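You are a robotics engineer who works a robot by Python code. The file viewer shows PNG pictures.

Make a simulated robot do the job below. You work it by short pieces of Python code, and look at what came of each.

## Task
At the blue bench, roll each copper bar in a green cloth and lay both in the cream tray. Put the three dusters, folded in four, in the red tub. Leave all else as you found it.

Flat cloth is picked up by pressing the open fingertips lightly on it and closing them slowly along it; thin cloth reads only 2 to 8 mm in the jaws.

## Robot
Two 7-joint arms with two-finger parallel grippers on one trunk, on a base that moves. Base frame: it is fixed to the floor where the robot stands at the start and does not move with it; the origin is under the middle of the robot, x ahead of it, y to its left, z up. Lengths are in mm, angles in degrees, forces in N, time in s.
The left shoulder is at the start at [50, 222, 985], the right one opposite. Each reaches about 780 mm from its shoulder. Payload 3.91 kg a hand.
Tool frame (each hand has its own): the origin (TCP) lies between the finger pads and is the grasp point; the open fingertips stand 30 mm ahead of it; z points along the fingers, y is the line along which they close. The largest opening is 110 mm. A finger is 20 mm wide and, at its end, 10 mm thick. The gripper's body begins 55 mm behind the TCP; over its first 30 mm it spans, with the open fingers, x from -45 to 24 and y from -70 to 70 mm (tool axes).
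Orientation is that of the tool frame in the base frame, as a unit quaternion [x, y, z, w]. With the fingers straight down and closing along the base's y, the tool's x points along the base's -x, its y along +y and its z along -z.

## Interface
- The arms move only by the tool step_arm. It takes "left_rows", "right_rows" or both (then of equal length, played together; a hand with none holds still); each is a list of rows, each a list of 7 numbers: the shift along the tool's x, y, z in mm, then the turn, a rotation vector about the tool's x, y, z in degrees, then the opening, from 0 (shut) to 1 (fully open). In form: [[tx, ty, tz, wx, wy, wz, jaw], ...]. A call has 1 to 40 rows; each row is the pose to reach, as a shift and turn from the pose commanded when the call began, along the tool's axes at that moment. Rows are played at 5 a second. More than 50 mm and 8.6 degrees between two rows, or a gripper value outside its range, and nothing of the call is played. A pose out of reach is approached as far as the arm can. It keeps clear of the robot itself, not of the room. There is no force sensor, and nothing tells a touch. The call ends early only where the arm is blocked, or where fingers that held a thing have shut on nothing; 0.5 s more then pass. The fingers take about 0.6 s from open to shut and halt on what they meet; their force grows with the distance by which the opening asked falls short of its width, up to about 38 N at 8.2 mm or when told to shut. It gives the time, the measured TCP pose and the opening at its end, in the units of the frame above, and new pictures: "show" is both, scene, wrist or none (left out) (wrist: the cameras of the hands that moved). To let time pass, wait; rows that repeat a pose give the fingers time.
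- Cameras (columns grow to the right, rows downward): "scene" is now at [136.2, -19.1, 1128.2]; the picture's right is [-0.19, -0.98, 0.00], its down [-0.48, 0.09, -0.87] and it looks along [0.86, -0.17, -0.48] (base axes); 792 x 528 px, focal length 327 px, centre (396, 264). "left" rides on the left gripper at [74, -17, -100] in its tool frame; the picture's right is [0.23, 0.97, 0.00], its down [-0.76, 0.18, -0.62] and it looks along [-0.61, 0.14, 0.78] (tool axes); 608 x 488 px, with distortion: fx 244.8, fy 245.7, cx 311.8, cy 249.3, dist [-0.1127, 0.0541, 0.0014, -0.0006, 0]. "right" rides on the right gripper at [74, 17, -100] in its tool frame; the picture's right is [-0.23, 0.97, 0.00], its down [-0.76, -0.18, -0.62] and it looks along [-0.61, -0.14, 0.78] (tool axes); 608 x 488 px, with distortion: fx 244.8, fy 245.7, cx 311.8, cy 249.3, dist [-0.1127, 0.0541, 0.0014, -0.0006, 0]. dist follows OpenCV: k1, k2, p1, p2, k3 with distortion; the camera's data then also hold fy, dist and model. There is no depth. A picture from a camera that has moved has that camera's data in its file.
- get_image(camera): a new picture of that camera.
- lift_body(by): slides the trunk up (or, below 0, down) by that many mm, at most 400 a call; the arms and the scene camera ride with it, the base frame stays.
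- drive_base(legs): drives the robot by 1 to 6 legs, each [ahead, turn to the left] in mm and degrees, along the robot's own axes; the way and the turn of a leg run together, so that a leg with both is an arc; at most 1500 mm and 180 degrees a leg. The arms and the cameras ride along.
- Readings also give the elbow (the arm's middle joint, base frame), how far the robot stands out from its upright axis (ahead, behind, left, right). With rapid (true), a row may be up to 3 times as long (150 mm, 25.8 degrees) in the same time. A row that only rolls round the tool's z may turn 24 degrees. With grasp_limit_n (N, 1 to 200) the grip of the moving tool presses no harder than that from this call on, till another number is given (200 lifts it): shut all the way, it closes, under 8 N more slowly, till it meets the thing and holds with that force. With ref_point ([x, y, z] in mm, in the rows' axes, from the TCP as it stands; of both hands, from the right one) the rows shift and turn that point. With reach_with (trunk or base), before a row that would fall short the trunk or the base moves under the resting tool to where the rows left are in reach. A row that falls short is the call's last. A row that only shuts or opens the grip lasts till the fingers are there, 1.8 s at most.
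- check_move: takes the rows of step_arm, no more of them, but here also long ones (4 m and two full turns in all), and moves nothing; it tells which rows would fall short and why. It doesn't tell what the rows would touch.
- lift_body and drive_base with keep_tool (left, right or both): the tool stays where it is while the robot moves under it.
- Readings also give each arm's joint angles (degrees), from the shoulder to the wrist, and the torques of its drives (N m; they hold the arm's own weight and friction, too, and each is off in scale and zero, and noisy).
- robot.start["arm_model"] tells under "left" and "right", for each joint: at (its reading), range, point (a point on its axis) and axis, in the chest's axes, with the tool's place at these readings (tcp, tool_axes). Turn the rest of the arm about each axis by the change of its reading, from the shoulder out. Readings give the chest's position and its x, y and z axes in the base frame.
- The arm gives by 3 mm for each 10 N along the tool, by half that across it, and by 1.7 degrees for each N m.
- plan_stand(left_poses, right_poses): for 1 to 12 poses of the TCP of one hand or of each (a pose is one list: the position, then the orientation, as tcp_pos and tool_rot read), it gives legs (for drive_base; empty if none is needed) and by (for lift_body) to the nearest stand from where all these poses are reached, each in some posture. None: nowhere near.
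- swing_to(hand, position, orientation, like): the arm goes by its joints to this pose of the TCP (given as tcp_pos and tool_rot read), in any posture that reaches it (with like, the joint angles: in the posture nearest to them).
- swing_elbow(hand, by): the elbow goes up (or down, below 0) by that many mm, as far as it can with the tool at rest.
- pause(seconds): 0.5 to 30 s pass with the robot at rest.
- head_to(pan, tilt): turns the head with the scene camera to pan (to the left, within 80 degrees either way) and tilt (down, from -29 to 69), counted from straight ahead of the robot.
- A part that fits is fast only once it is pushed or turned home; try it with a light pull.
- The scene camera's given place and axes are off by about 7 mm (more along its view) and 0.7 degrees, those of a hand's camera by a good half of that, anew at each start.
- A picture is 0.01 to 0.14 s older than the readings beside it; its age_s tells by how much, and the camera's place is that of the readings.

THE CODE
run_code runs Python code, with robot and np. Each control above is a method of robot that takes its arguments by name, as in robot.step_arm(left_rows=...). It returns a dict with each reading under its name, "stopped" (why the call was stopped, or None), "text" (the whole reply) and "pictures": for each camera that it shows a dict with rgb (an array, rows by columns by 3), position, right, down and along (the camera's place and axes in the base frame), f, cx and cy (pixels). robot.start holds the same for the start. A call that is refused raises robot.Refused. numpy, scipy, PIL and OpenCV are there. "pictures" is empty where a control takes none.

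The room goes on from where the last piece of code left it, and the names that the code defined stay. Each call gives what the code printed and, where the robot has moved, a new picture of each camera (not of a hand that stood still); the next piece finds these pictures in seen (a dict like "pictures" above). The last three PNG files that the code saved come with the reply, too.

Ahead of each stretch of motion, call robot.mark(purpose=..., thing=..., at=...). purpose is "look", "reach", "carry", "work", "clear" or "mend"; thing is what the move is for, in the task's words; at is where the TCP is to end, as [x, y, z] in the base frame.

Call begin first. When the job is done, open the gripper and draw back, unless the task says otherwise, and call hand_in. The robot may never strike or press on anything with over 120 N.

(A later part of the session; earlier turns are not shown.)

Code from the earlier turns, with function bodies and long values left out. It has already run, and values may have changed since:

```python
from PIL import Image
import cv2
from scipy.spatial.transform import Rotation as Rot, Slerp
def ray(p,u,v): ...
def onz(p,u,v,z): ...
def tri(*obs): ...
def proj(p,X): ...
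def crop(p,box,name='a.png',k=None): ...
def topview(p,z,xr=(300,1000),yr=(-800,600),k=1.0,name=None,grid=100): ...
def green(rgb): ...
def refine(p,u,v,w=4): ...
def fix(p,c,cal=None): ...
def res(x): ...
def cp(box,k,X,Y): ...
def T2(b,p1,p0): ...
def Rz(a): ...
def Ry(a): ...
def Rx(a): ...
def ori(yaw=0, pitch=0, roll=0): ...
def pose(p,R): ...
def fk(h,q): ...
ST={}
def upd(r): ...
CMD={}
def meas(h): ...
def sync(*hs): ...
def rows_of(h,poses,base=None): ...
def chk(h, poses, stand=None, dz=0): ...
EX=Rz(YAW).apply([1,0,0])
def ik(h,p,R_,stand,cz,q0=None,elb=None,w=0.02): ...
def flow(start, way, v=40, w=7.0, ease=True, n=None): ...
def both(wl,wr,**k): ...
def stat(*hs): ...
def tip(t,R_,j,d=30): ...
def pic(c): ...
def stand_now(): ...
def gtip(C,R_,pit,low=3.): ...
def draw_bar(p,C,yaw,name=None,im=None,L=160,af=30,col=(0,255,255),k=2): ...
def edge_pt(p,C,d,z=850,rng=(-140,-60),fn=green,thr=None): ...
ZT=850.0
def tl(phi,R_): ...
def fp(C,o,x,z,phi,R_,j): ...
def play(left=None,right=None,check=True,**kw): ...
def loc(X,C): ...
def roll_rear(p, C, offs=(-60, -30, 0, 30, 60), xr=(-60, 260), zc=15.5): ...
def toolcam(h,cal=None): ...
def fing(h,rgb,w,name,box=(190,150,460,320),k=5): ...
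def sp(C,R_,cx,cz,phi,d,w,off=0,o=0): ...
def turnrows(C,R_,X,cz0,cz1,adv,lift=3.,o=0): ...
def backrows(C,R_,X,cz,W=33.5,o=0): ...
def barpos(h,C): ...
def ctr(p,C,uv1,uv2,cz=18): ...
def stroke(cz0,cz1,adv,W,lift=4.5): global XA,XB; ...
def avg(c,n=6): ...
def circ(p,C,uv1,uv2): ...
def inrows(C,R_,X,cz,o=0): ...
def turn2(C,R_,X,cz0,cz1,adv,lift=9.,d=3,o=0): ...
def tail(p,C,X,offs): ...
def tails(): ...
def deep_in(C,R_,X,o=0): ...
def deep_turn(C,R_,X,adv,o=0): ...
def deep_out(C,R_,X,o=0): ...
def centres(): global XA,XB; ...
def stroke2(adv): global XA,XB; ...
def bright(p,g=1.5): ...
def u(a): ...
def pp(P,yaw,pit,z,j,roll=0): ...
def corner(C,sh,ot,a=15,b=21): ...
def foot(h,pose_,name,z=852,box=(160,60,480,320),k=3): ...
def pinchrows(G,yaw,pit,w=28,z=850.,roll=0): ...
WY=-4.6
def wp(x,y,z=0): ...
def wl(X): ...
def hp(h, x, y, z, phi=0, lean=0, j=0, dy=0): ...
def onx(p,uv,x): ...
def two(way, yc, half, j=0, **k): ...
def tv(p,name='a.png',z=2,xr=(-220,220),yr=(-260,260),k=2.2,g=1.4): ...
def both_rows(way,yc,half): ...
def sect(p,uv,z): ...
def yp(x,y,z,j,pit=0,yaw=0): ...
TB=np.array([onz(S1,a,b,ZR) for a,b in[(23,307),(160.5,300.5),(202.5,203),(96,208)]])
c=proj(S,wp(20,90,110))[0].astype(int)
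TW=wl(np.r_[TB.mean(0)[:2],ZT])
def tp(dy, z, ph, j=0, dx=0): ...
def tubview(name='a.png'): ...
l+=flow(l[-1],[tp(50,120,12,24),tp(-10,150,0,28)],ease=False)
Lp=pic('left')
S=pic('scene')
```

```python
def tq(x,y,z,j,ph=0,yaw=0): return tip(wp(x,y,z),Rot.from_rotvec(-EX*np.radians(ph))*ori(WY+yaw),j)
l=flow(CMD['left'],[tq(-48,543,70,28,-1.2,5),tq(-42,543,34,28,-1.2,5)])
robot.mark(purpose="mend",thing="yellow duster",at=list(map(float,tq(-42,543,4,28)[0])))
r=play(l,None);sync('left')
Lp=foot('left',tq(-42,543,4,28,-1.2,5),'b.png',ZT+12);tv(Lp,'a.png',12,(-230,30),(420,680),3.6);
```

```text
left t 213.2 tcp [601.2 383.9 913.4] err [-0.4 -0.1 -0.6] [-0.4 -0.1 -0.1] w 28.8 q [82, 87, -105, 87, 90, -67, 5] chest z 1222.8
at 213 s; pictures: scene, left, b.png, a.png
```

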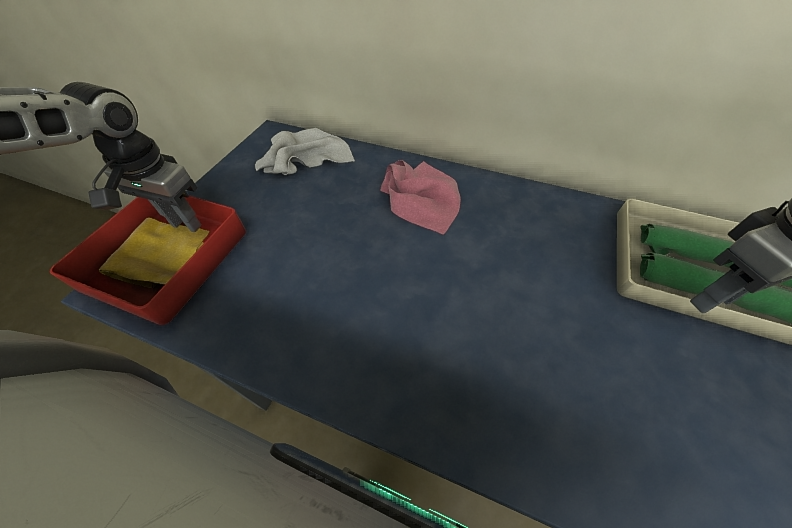

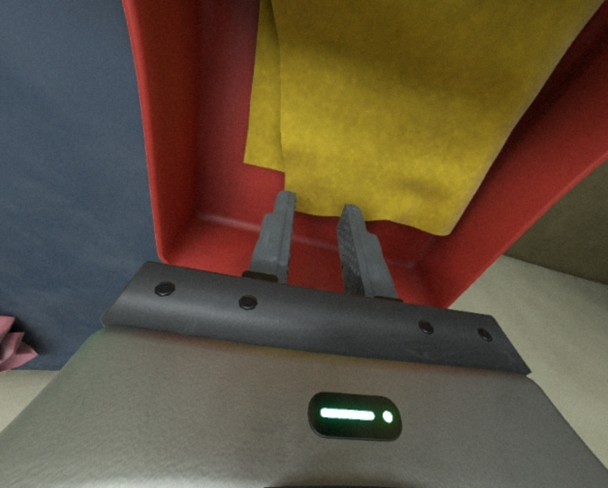

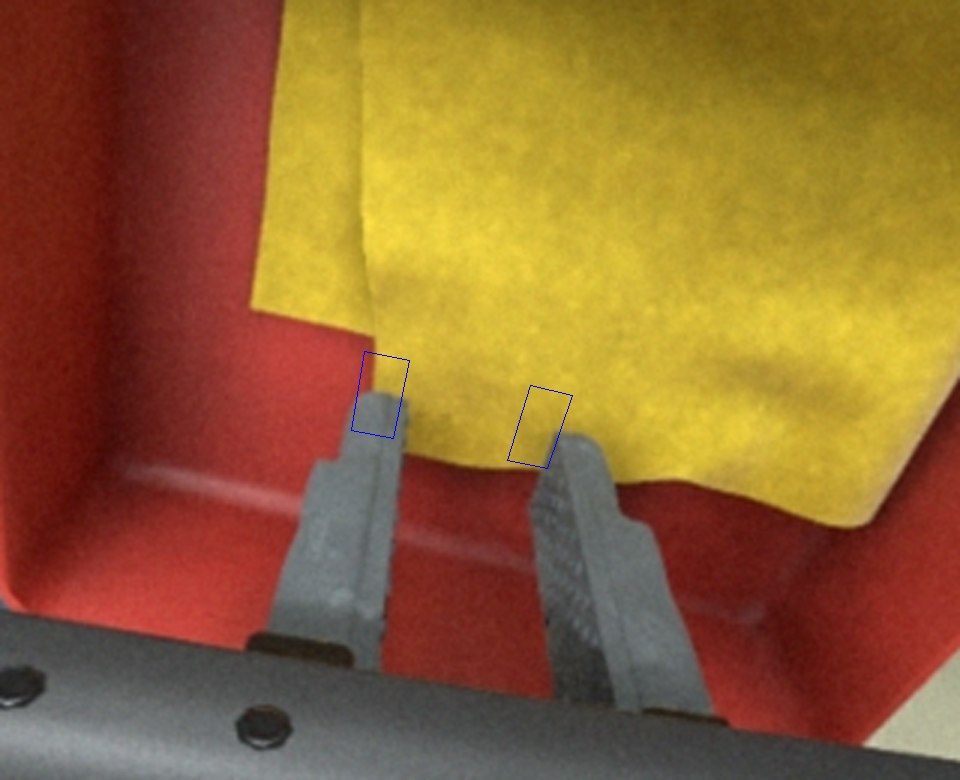

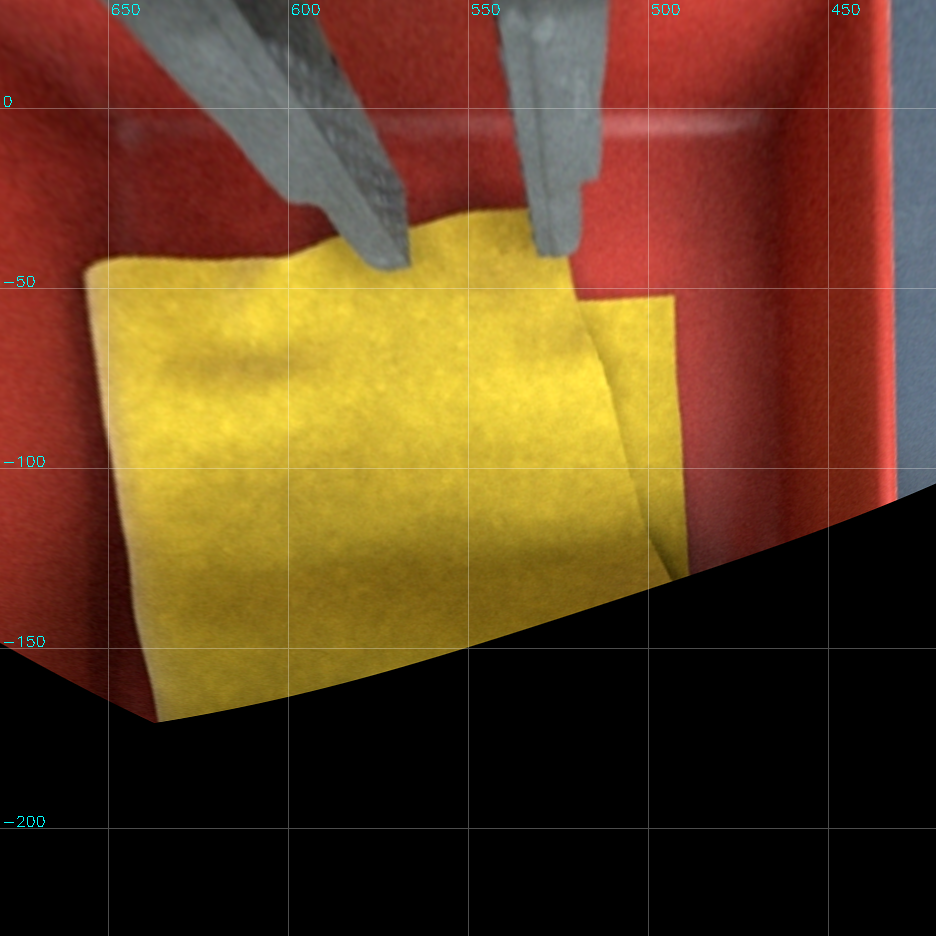

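```python
l=[tq(-43,547,z,28,-1.2,5) for z in(18,8,3.5,3)]
r=play(l,None)
l=[tq(-43,547+min(13,(28-j)/2),3.3,j,-1.2,5) for j in(23.5,19,14.5,10,5,0)]
r=play(l,None)
crop(bright(pic('left'),1.2),(140,0,500,320),'b.png',3)
```

```text
left t 214.6 tcp [601.4 388.3 887.7] err [0.4 0.2 4.7] [0.2 0.1 0.1] w 26.3 q [79, 85, -106, 84, 91, -63, 5] chest z 1222.8
left t 216.2 tcp [603.3 399.6 888.1] err [ 1.3 -1.4  4.8] [ 0.1 -0.2 -0.1] w 2.2 q [78, 84, -106, 81, 92, -63, 2] chest z 1222.8
at 216 s; pictures: scene, left, b.png
```

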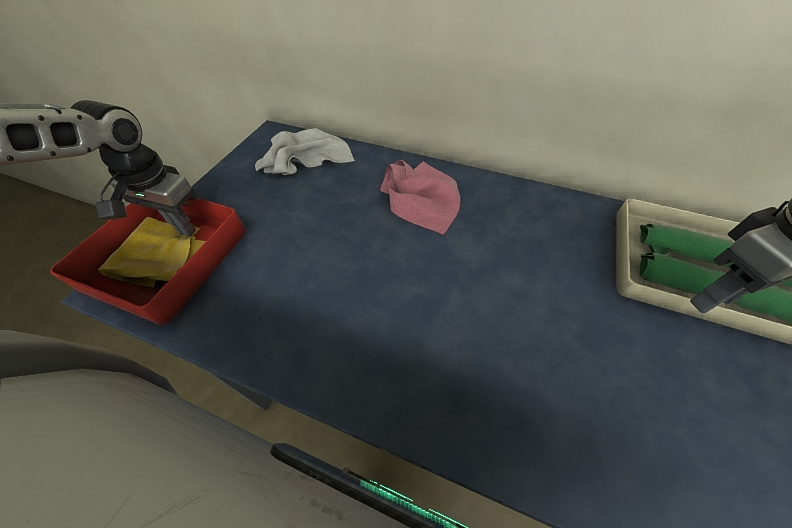

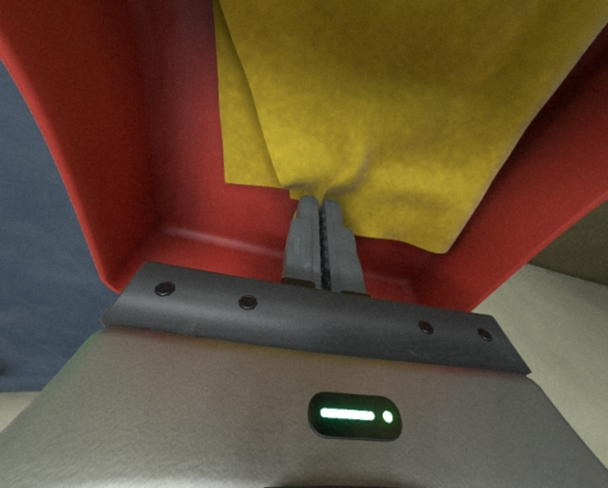

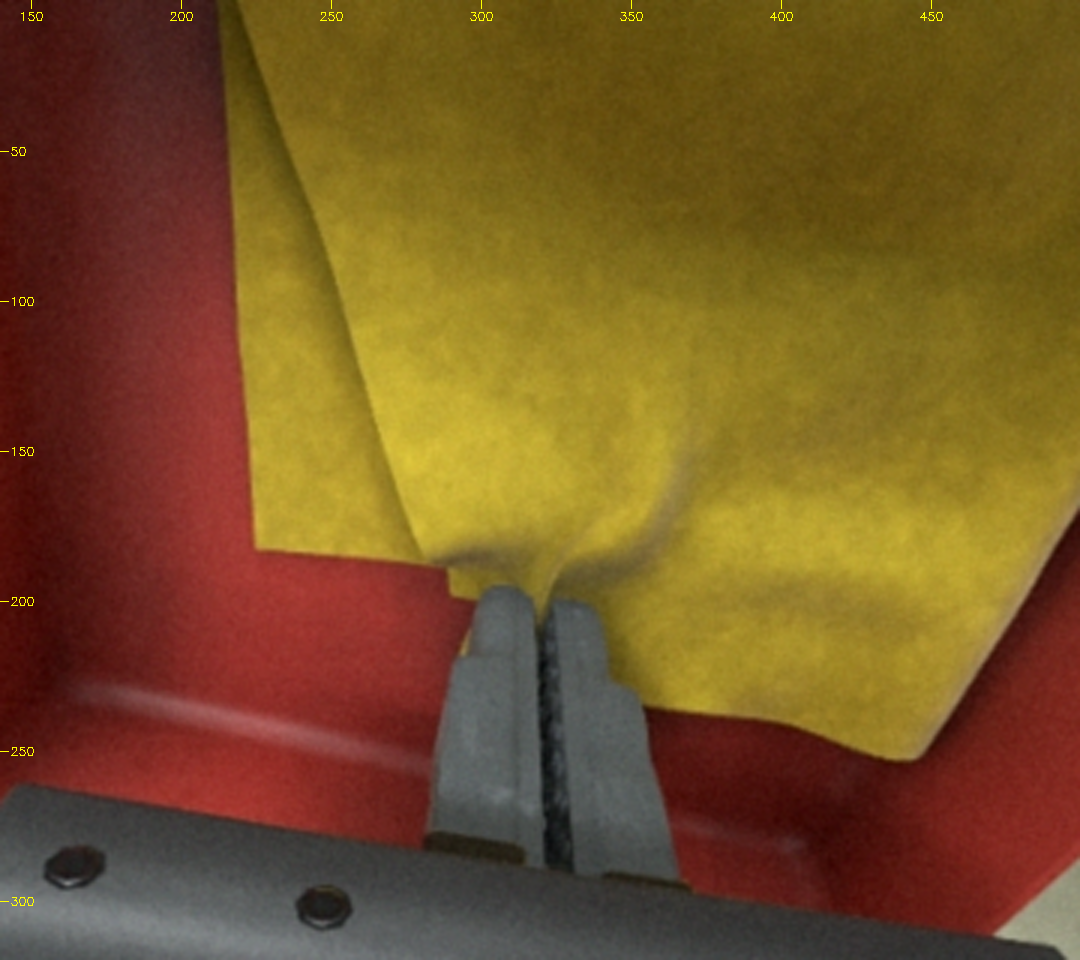

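```python
l=flow(CMD['left'],[tq(-55,555,120,0),tq(-70,535,290,0,0,-20),tq(-20,350,385,0,0,-60),tq(30,130,385,0,0,-90)],v=35)
robot.mark(purpose="mend",thing="yellow duster",at=list(map(float,l[-1][0])))
r=play(l,None)
S=pic('scene');c=proj(S,wp(30,130,230))[0].astype(int);print(c)
crop(bright(S),(c[0]-150,0,c[0]+150,330),'a.png',3);crop(bright(pic('left'),1.2),(160,20,500,320),'b.png',3)
```

```text
Traceback (most recent call last):
  File "code83", line 4, in <module>
    r=play(l,None)
  File "code22", line 9, in play
    if 'every row is in reach' not in t: raise RuntimeError('not played: '+t)
                                         ^^^^^^^^^^^^^^^^^^^^^^^^^^^^^^^^^^^^
RuntimeError: not played: left hand would fall short: row 23 (row 23: joint 2 at its end (1 is at the shoulder); short by 13.0 mm and 2.0 degrees; another posture of the arm reaches the last pose; with reach_with the robot looks for a place from which the rows are in reach)
at 216 s; pictures: scene
```

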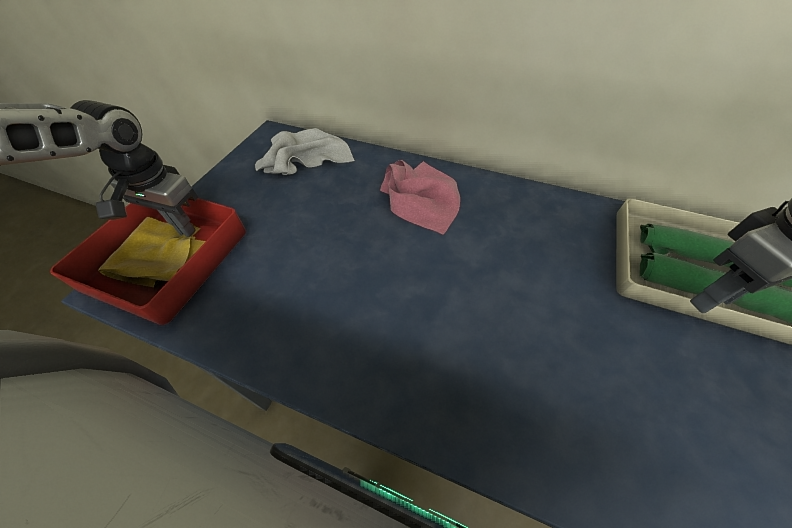

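```python
l=flow(CMD['left'],[tq(-55,555,120,0),yp(-50,530,290,0,15),yp(10,370,375,0,30),yp(60,170,375,0,35)],v=35)
robot.mark(purpose="mend",thing="yellow duster",at=list(map(float,l[-1][0])))
r=play(l,None)
S=pic('scene');c=proj(S,wp(60,170,230))[0].astype(int);print(c)
crop(bright(S),(c[0]-150,0,c[0]+150,330),'a.png',3);crop(bright(pic('left'),1.2),(160,0,500,320),'b.png',3)
```

```text
left t 220.9 tcp [ 657.4    5.3 1254.9] err [ 1.1 -0.7 -0.4] [0.2 0.3 0.2] w 2.2 q [113, 47, -77, 116, 85, -98, 68] chest z 1221.8
[393 139]
at 222 s; pictures: scene, left, a.png, b.png
```

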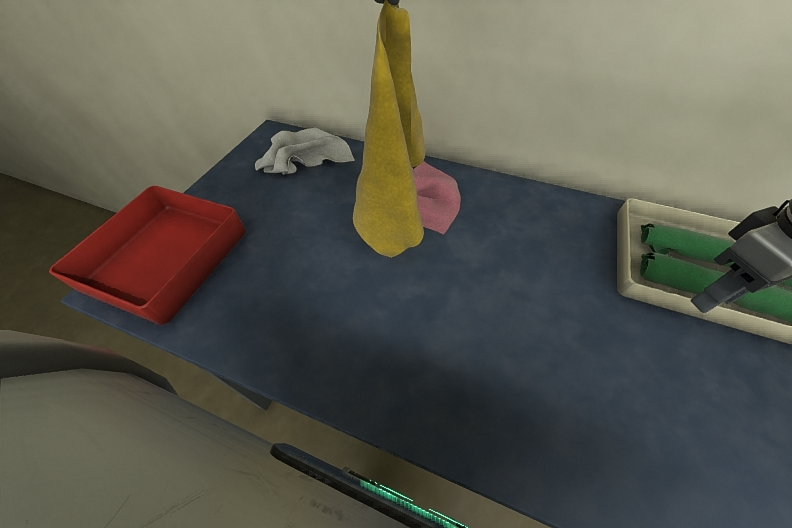

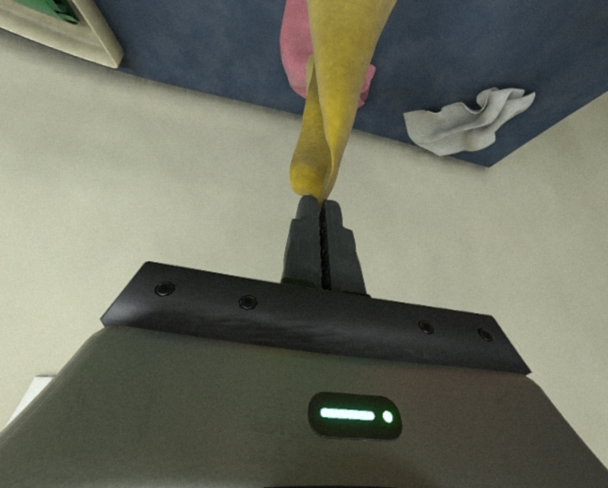

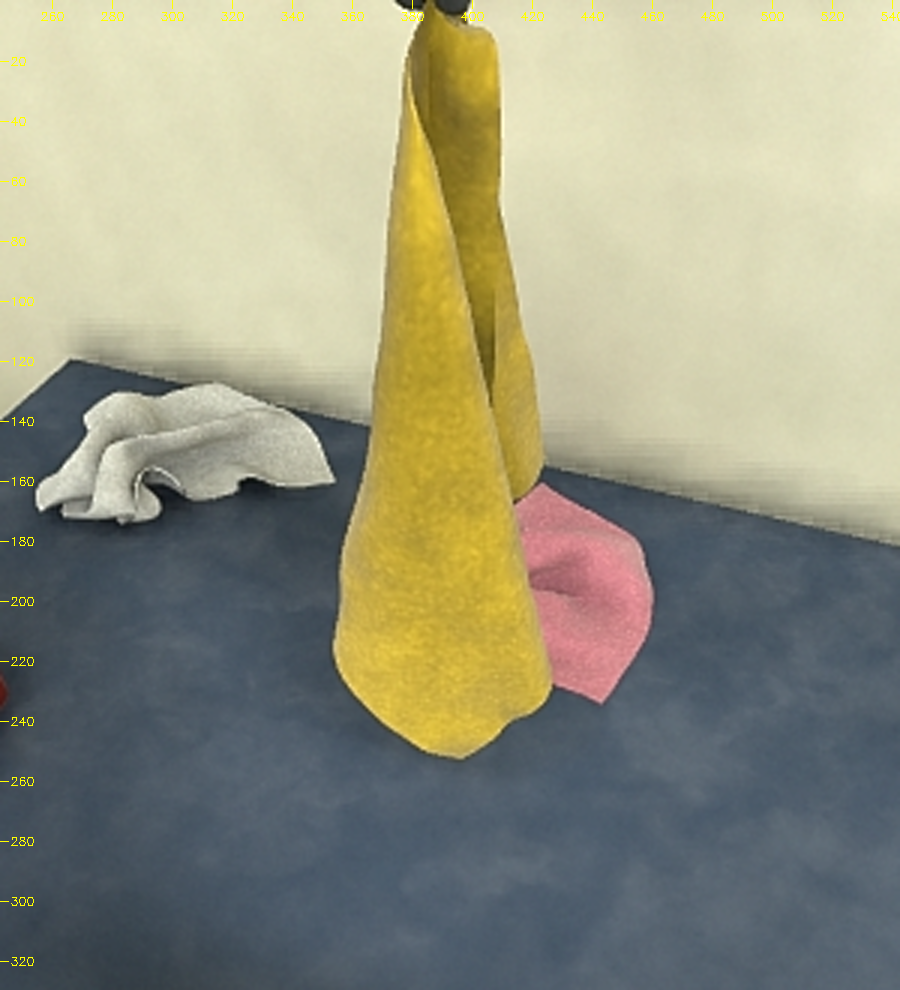

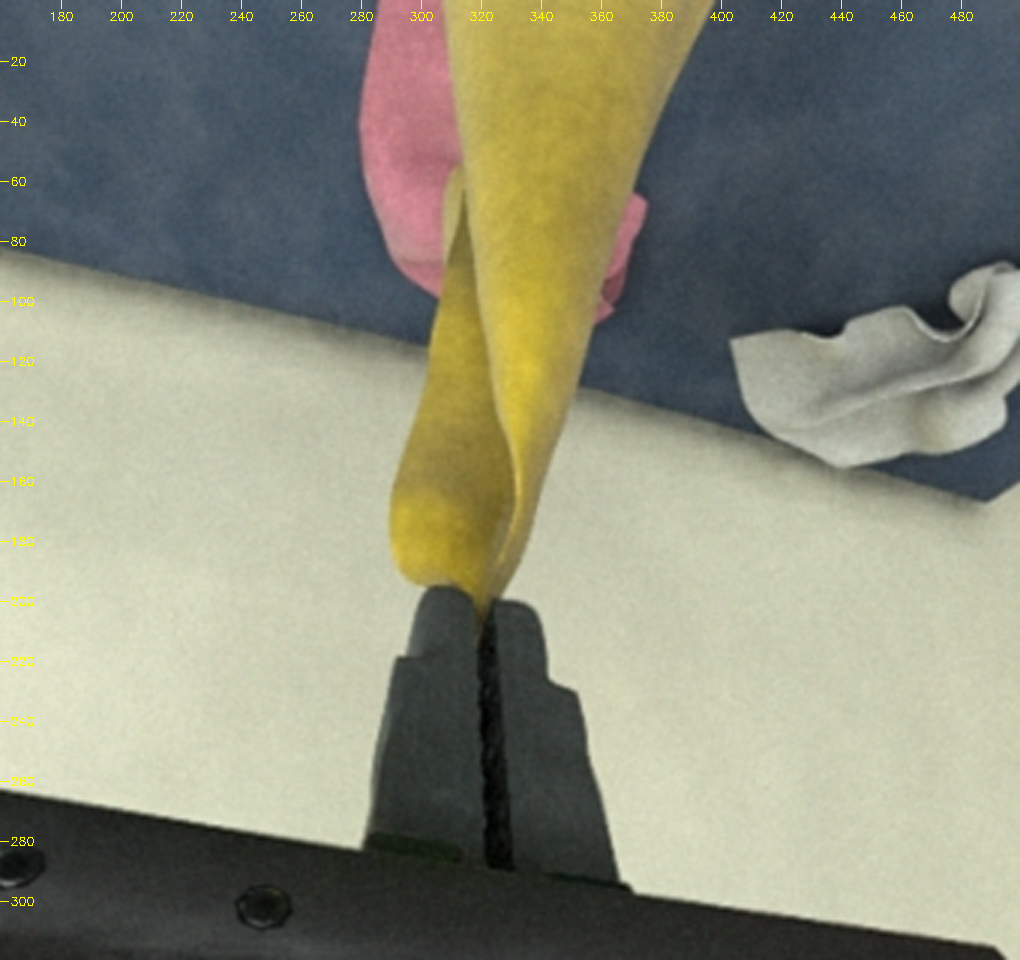

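```python
l=flow(CMD['left'],[yp(30,20,372,0,28,-15),yp(0,-70,325,0,22,-20),yp(-10,-10,235,0,15,-15),yp(-10,100,135,0,8,-5),yp(-10,200,50,0,0,0)],v=28)
robot.mark(purpose="mend",thing="yellow duster",at=list(map(float,l[-1][0])))
r=play(l,None)
tv(pic('scene'));
```

```text
left t 227.6 tcp [606.6  40.8 929.2] err [ 0.5  0.6 -0.8] [-0.  -0.1  0. ] w 2.2 q [82, 52, -101, 114, 78, -76, 65] chest z 1222.1
at 228 s; pictures: scene, left, a.png
```

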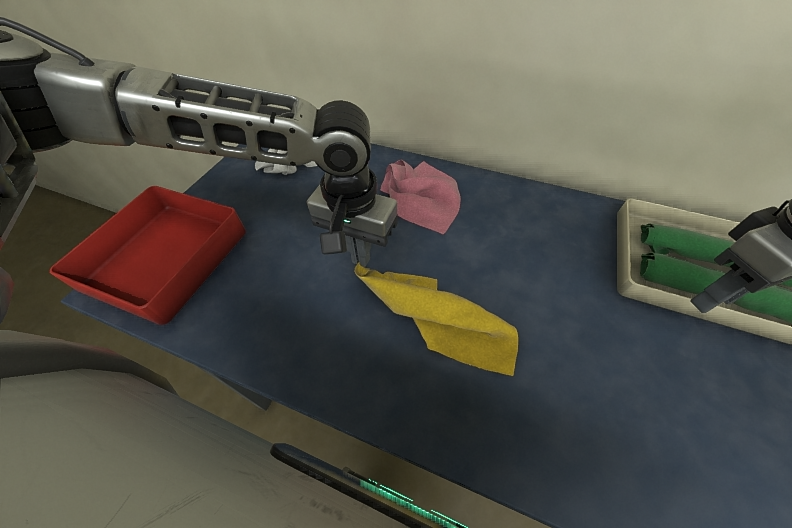

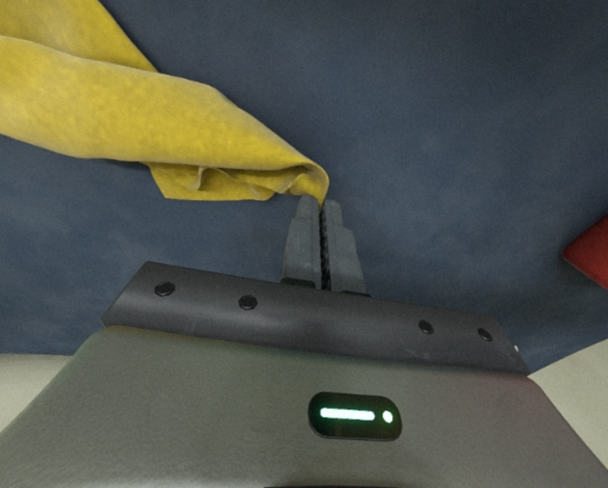

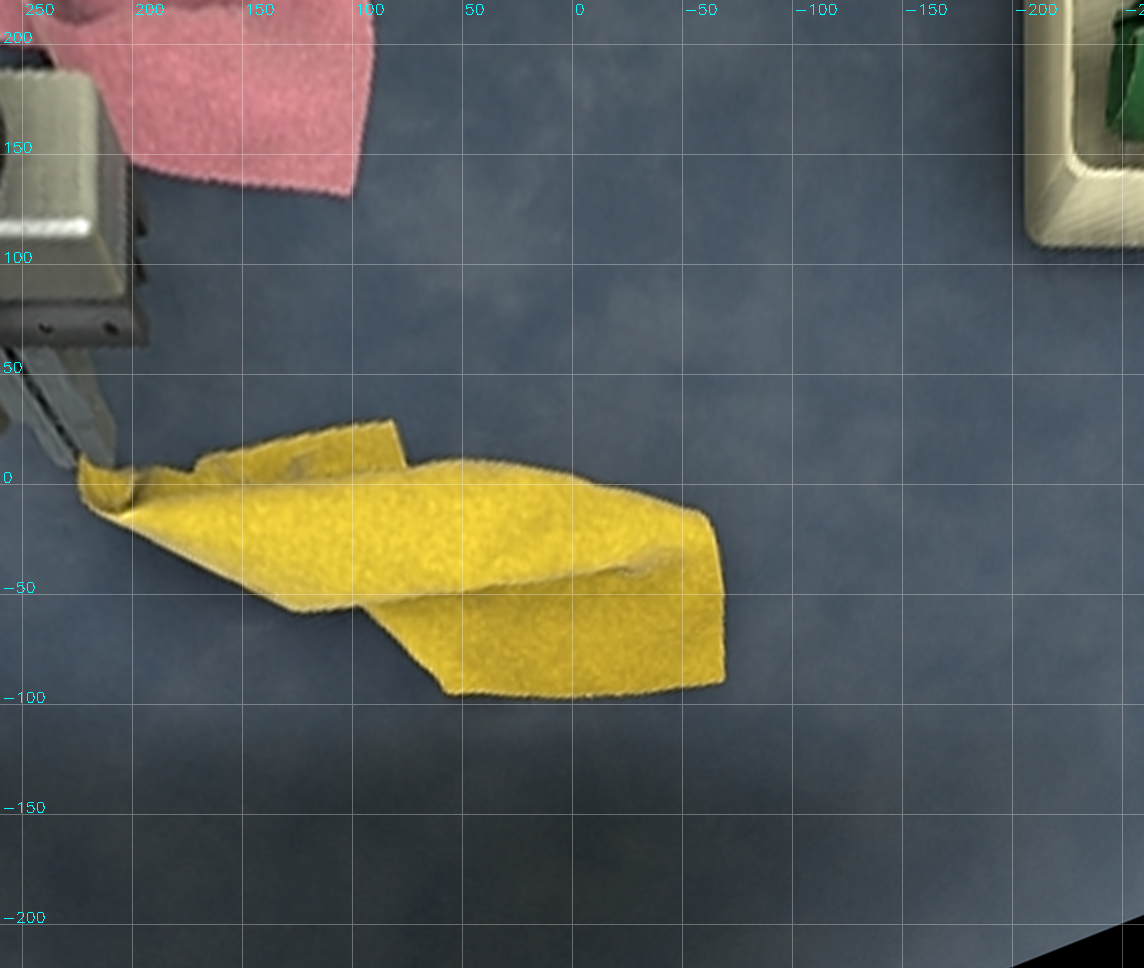

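```python
stat()
```

```text
left t 227.6 tcp [606.6  40.8 929.2] err [ 0.5  0.6 -0.8] [-0.  -0.1  0. ] w 2.2 q [82, 52, -101, 114, 78, -76, 65] chest z 1222.1
right t 227.6 tcp [ 638.6 -433.6  980.3] err [-0.3 -0.2 -0.1] [-0.   0.  -0.1] w 29.5 q [98, 53, -111, 98, 93, -75, 4] chest z 1222.1
at 228 s; pictures: none, as the robot has not moved
```

```python
S=pic('scene');L=pic('left');Rr=pic('right')
Image.fromarray(cv2.resize(bright(S)['rgb'],None,fx=1.8,fy=1.8,interpolation=cv2.INTER_CUBIC)).save('a.png')
tv(S,'b.png',xr=(-230,400),yr=(-300,700),k=1.4)
Image.fromarray(np.hstack([cv2.resize(bright(x,1.3)['rgb'],None,fx=1.3,fy=1.3) for x in (L,Rr)])).save('c.png')
print(ST.keys())
```

```text
dict_keys(['stopped', 'time_s', 'left_tcp_pos', 'left_tool_rot', 'left_gripper_width', 'left_joint angles', 'left_joint torques', 'left_elbow', 'right_tcp_pos', 'right_tool_rot', 'right_gripper_width', 'right_joint angles', 'right_joint torques', 'right_elbow', 'trunk travel left (down, up)', 'robot x, y, heading', 'stands out', 'chest position', 'chest axes', 'head pan, tilt', "left joints allow a turn about the tool's z of", "right joints allow a turn about the tool's z of", 'right hand out of reach, approached as far as the arm can', 'stopped in row 8 (left hand)'])
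at 228 s; pictures: a.png, b.png, c.png
```

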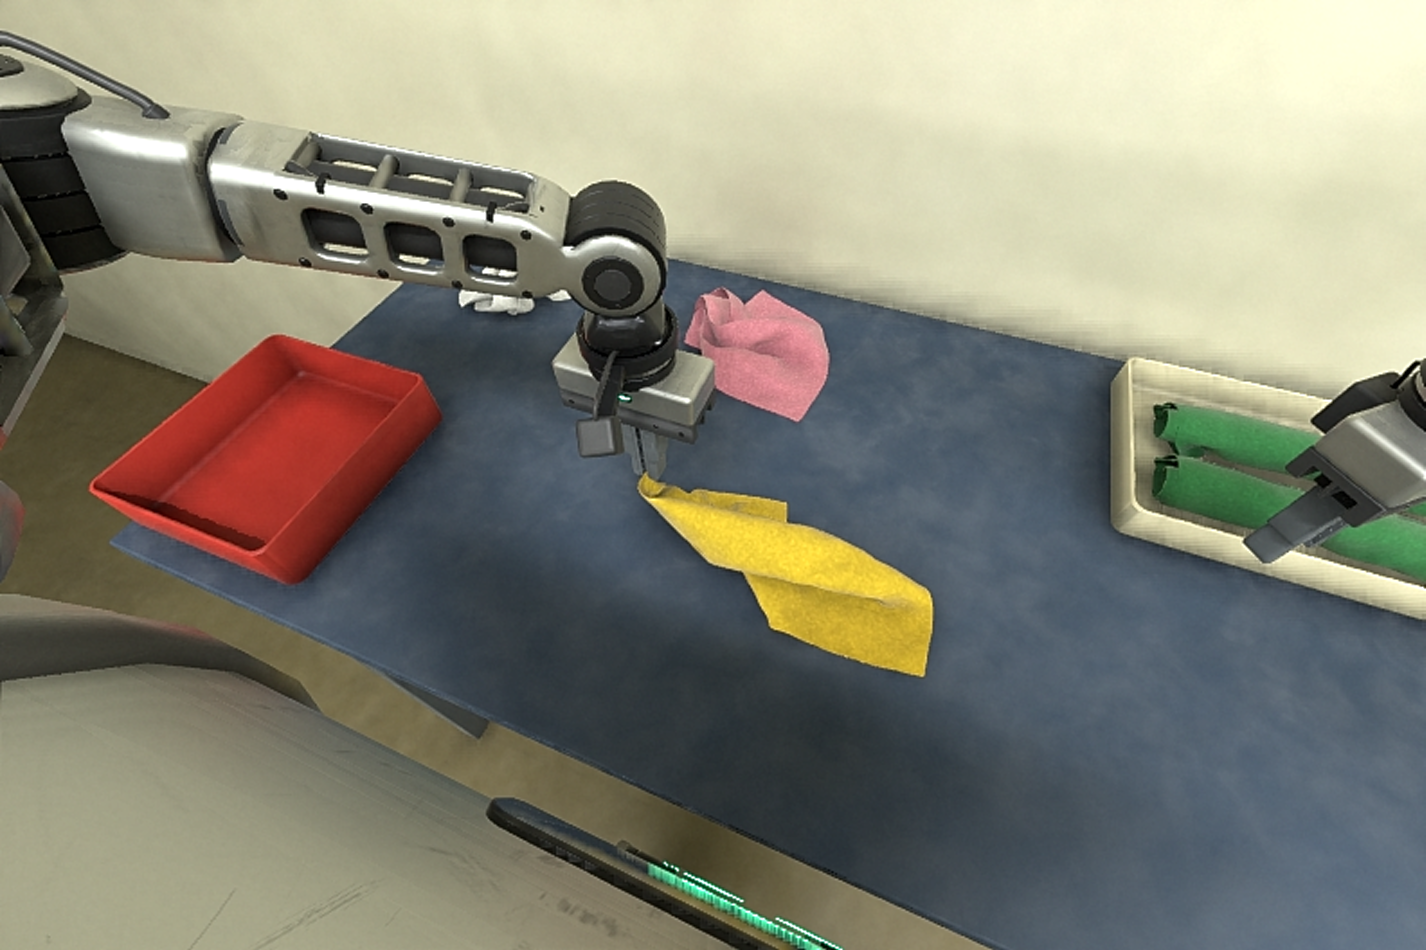

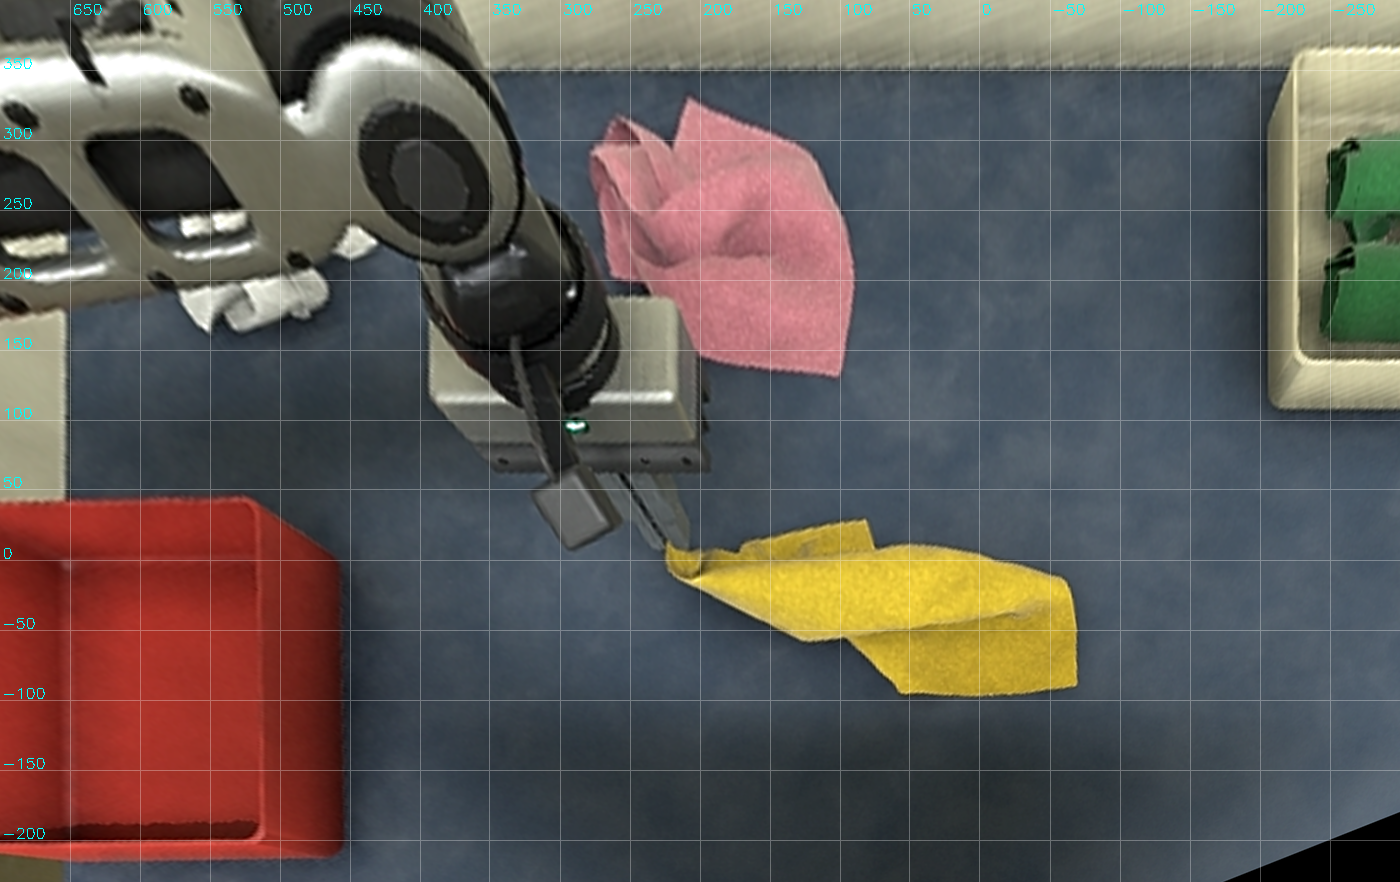

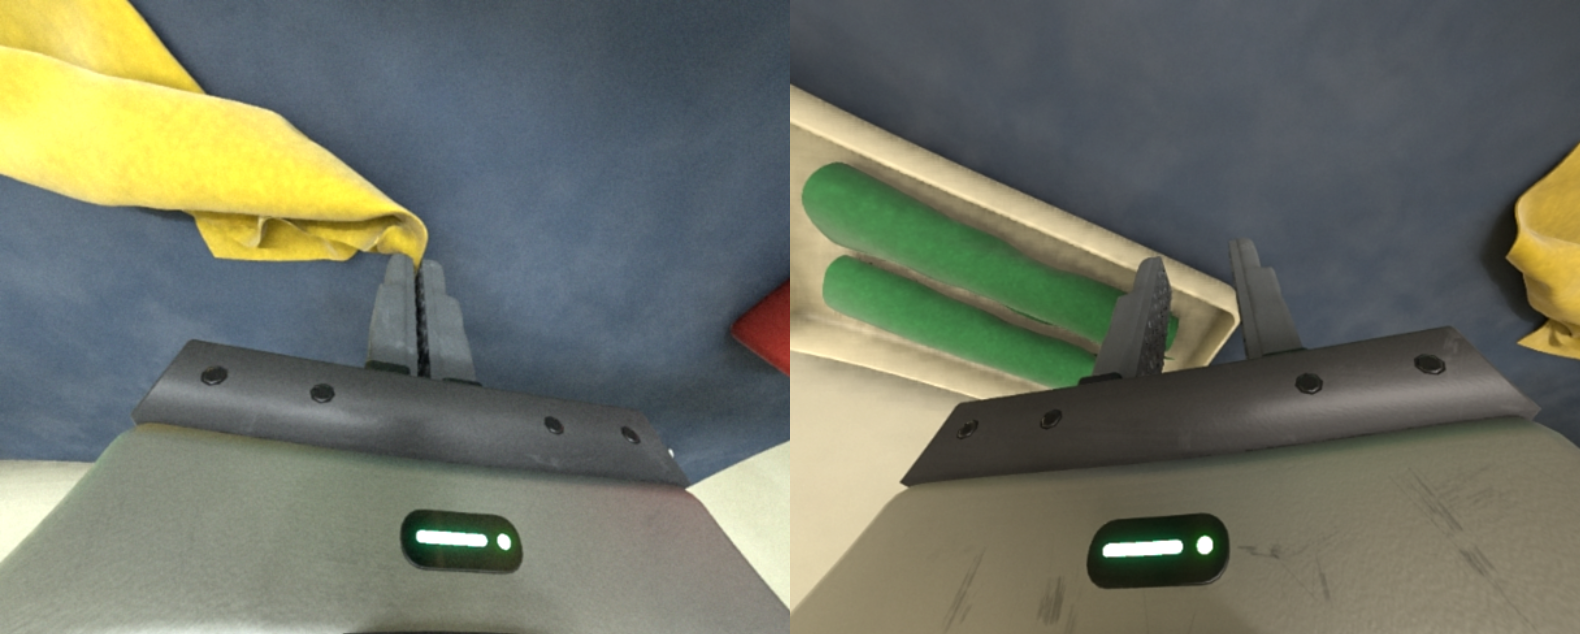

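```python
c=proj(S,wp(-30,70,10))[0].astype(int);print(c)
crop(bright(S,1.2),(c[0]-110,c[1]-70,c[0]+100,c[1]+80),'a.png',7)
crop(bright(L,1.0),(0,0,360,240),'b.png',4)
crop(bright(Rr,1.5),(500,80,608,300),'c.png',4)
```

```text
[432 306]
at 228 s; pictures: a.png, b.png, c.png
```

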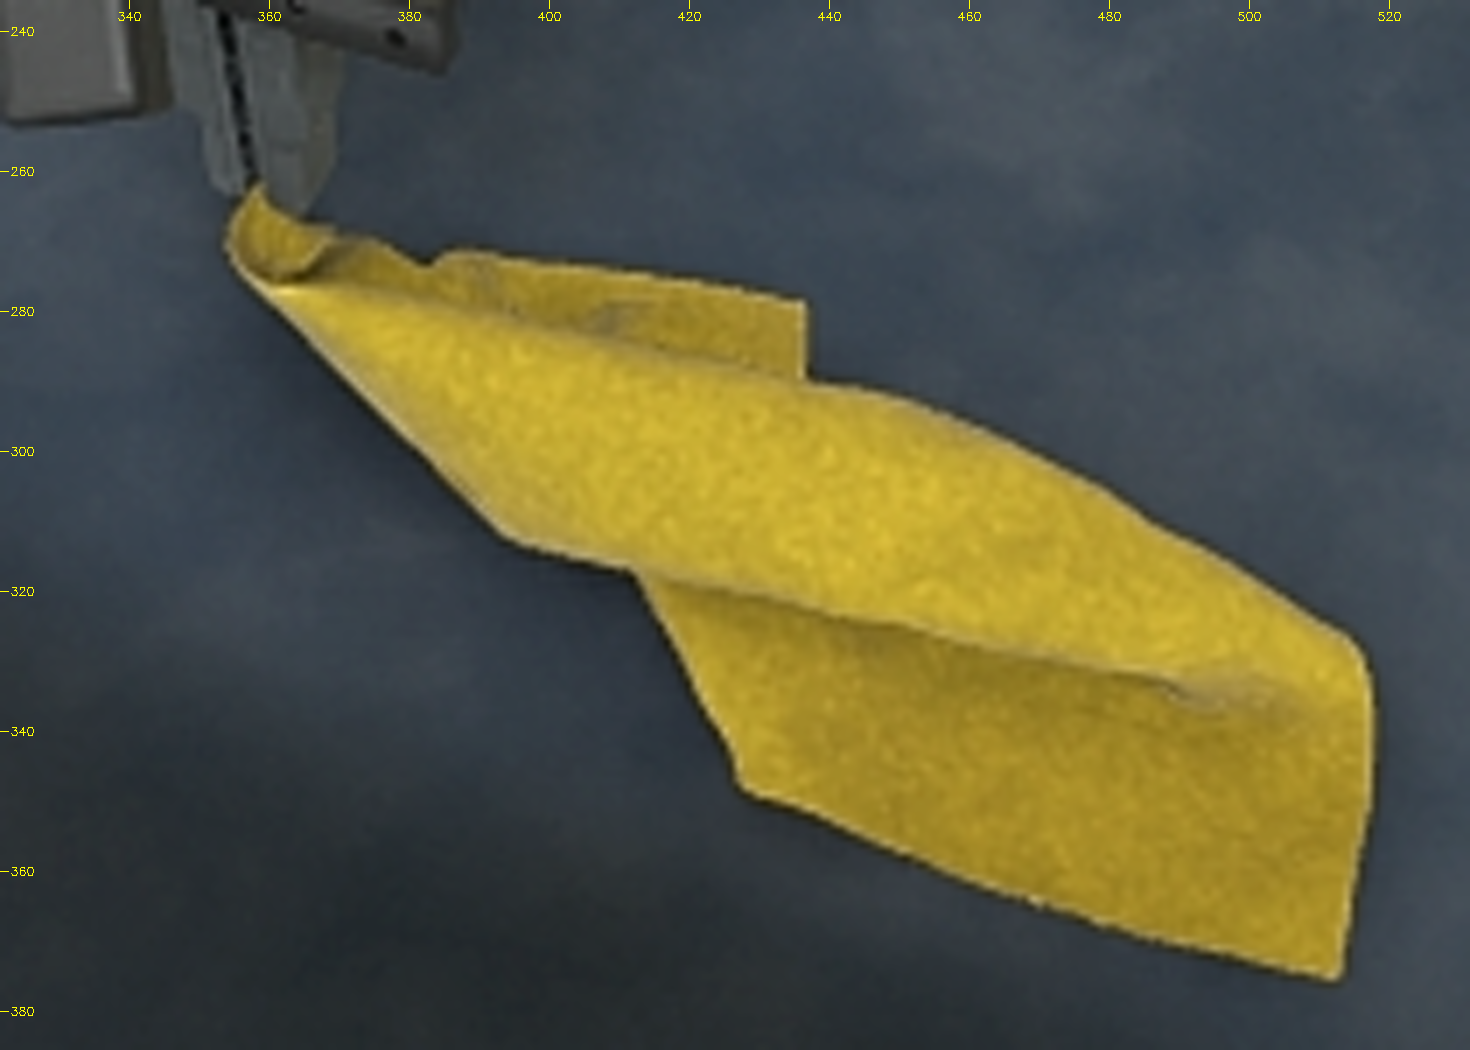

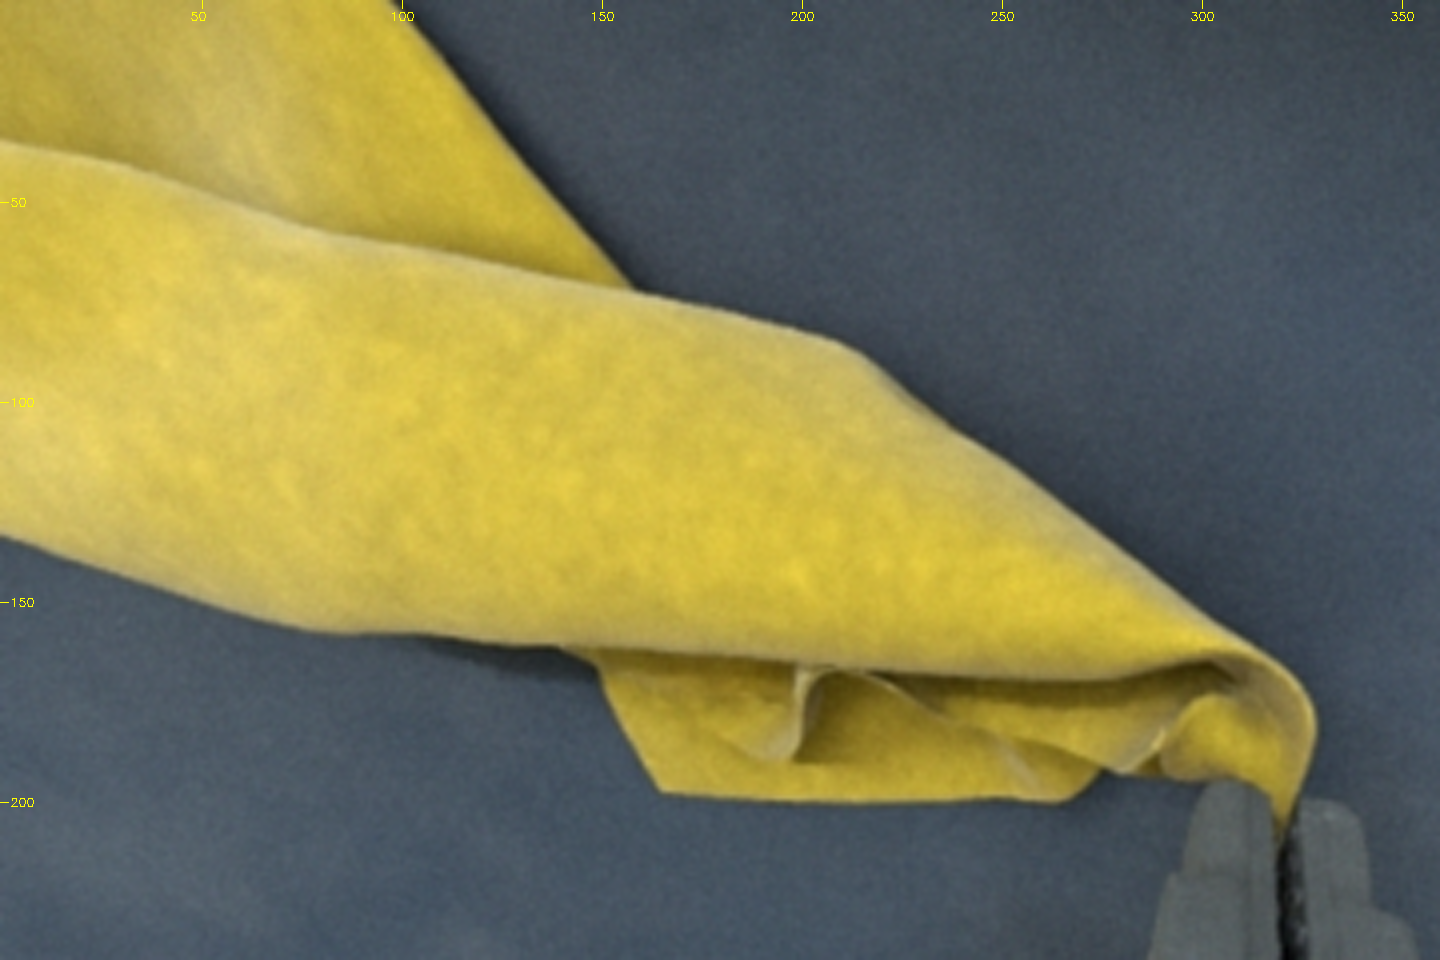

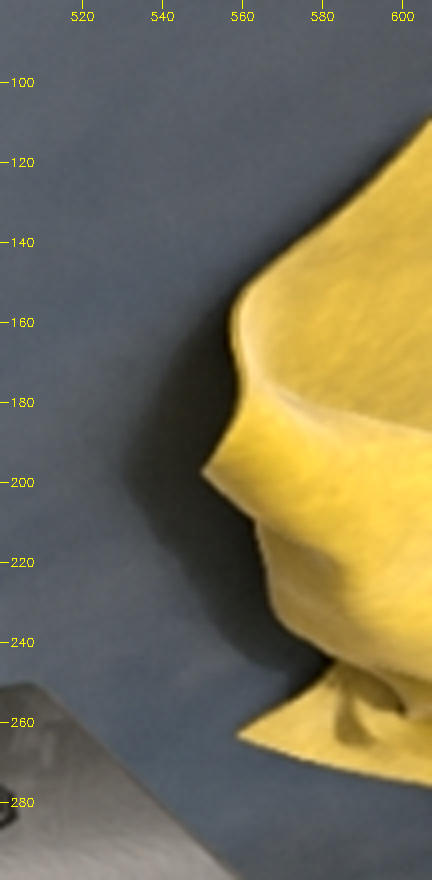

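```python
a=tv(L,None,xr=(-70,70),yr=(20,230),k=5,g=1.0);b=tv(S,None,xr=(-70,70),yr=(20,230),k=5,g=1.3)
Image.fromarray(a).save('a.png');Image.fromarray(b).save('b.png')
for n,ob in dict(B=[(L,165,197),(S,436.5,278.5)],wr=[(L,198,187),(S,412,280)],kink=[(L,212,86),(S,394,312)],far=[(L,80,157),(S,450,293)],e=[(L,265,199),(S,386,271.5)]).items():
    X,e=tri(*ob);print(n,wl(X).round(1),e)
X,e=tri((Rr,558.5,263),(S,436.5,278.5));print(wl(X),e)
print(wl(L['position']),wl(S['position']),wl(Rr['position']))
print(ST['left_elbow'],ST['right_elbow'],ST['chest position'])
```

```text
B [31.2 82.  -0.6] [0.2, 0.2]
wr [  5.2 117.5  15.3] [2.0, 2.0]
kink [-59.7 125.    7.3] [0.1, 0.1]
far [-7.6 50.4 31.6] [0.9, 0.9]
e [  9.1 166.9   8. ] [1.3, 1.3]
[30.  81.8  0.5] [0.3, 0.3]
[-84.5 182.5 182. ] [-283.7   27.8  474.9] [  -3.3 -300.8  231. ]
[490.0, 295.0, 1192.0] [411.0, -594.0, 1243.0] [206.0, -127.3, 1222.1]
at 228 s; pictures: a.png, b.png
```

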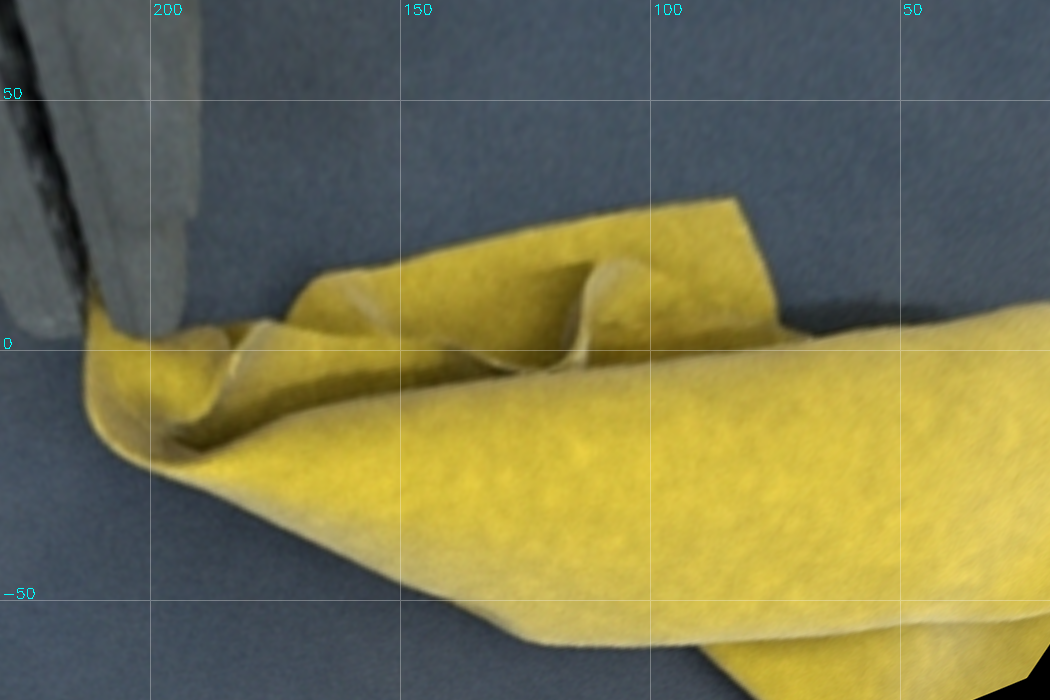

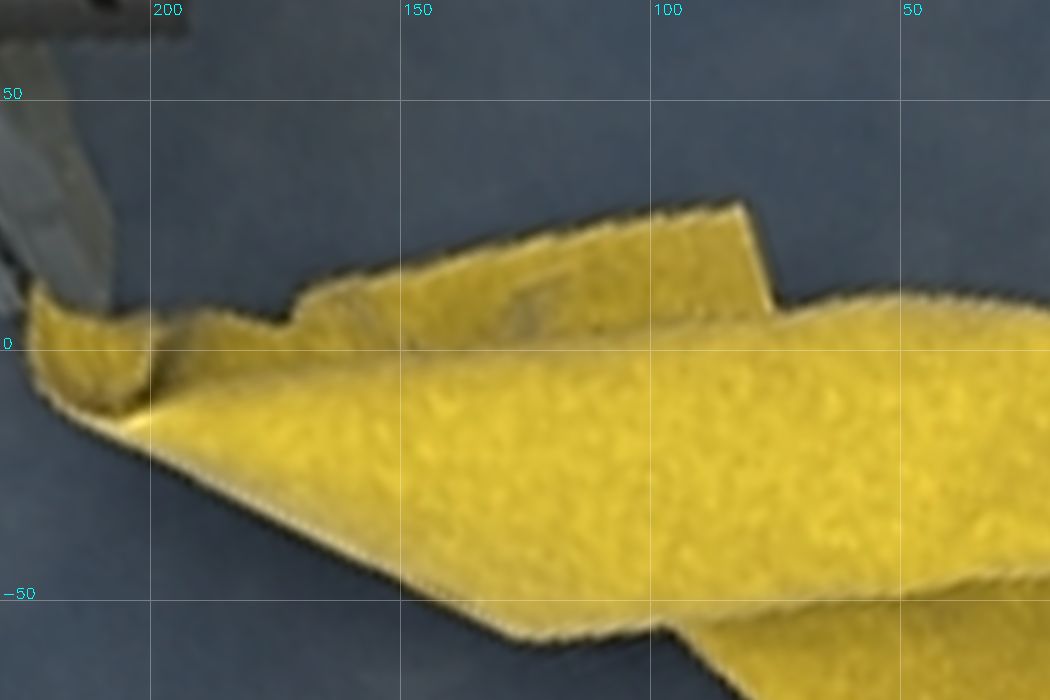

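```python
sync()
print(CMD['left'][2],CMD['right'][2])
wl_=[yp(-50,190,90,0,0,-15),yp(-115,190,100,0,0,-35)]
wr_=[yp(50,-130,110,28,0,75),yp(35,10,110,28,0,100)]
Lp,Rp=both(wl_,wr_,v=35)
print(robot.check_move(left_rows=rows_of('left',Lp),right_rows=rows_of('right',Rp))['text'][:600])
print(chk('right',Rp+[yp(10,90,0,28,0,104)])['text'][:600])
```

```text
0.0 28.0
every row is in reach
every row is in reach
at 228 s; pictures: scene
```

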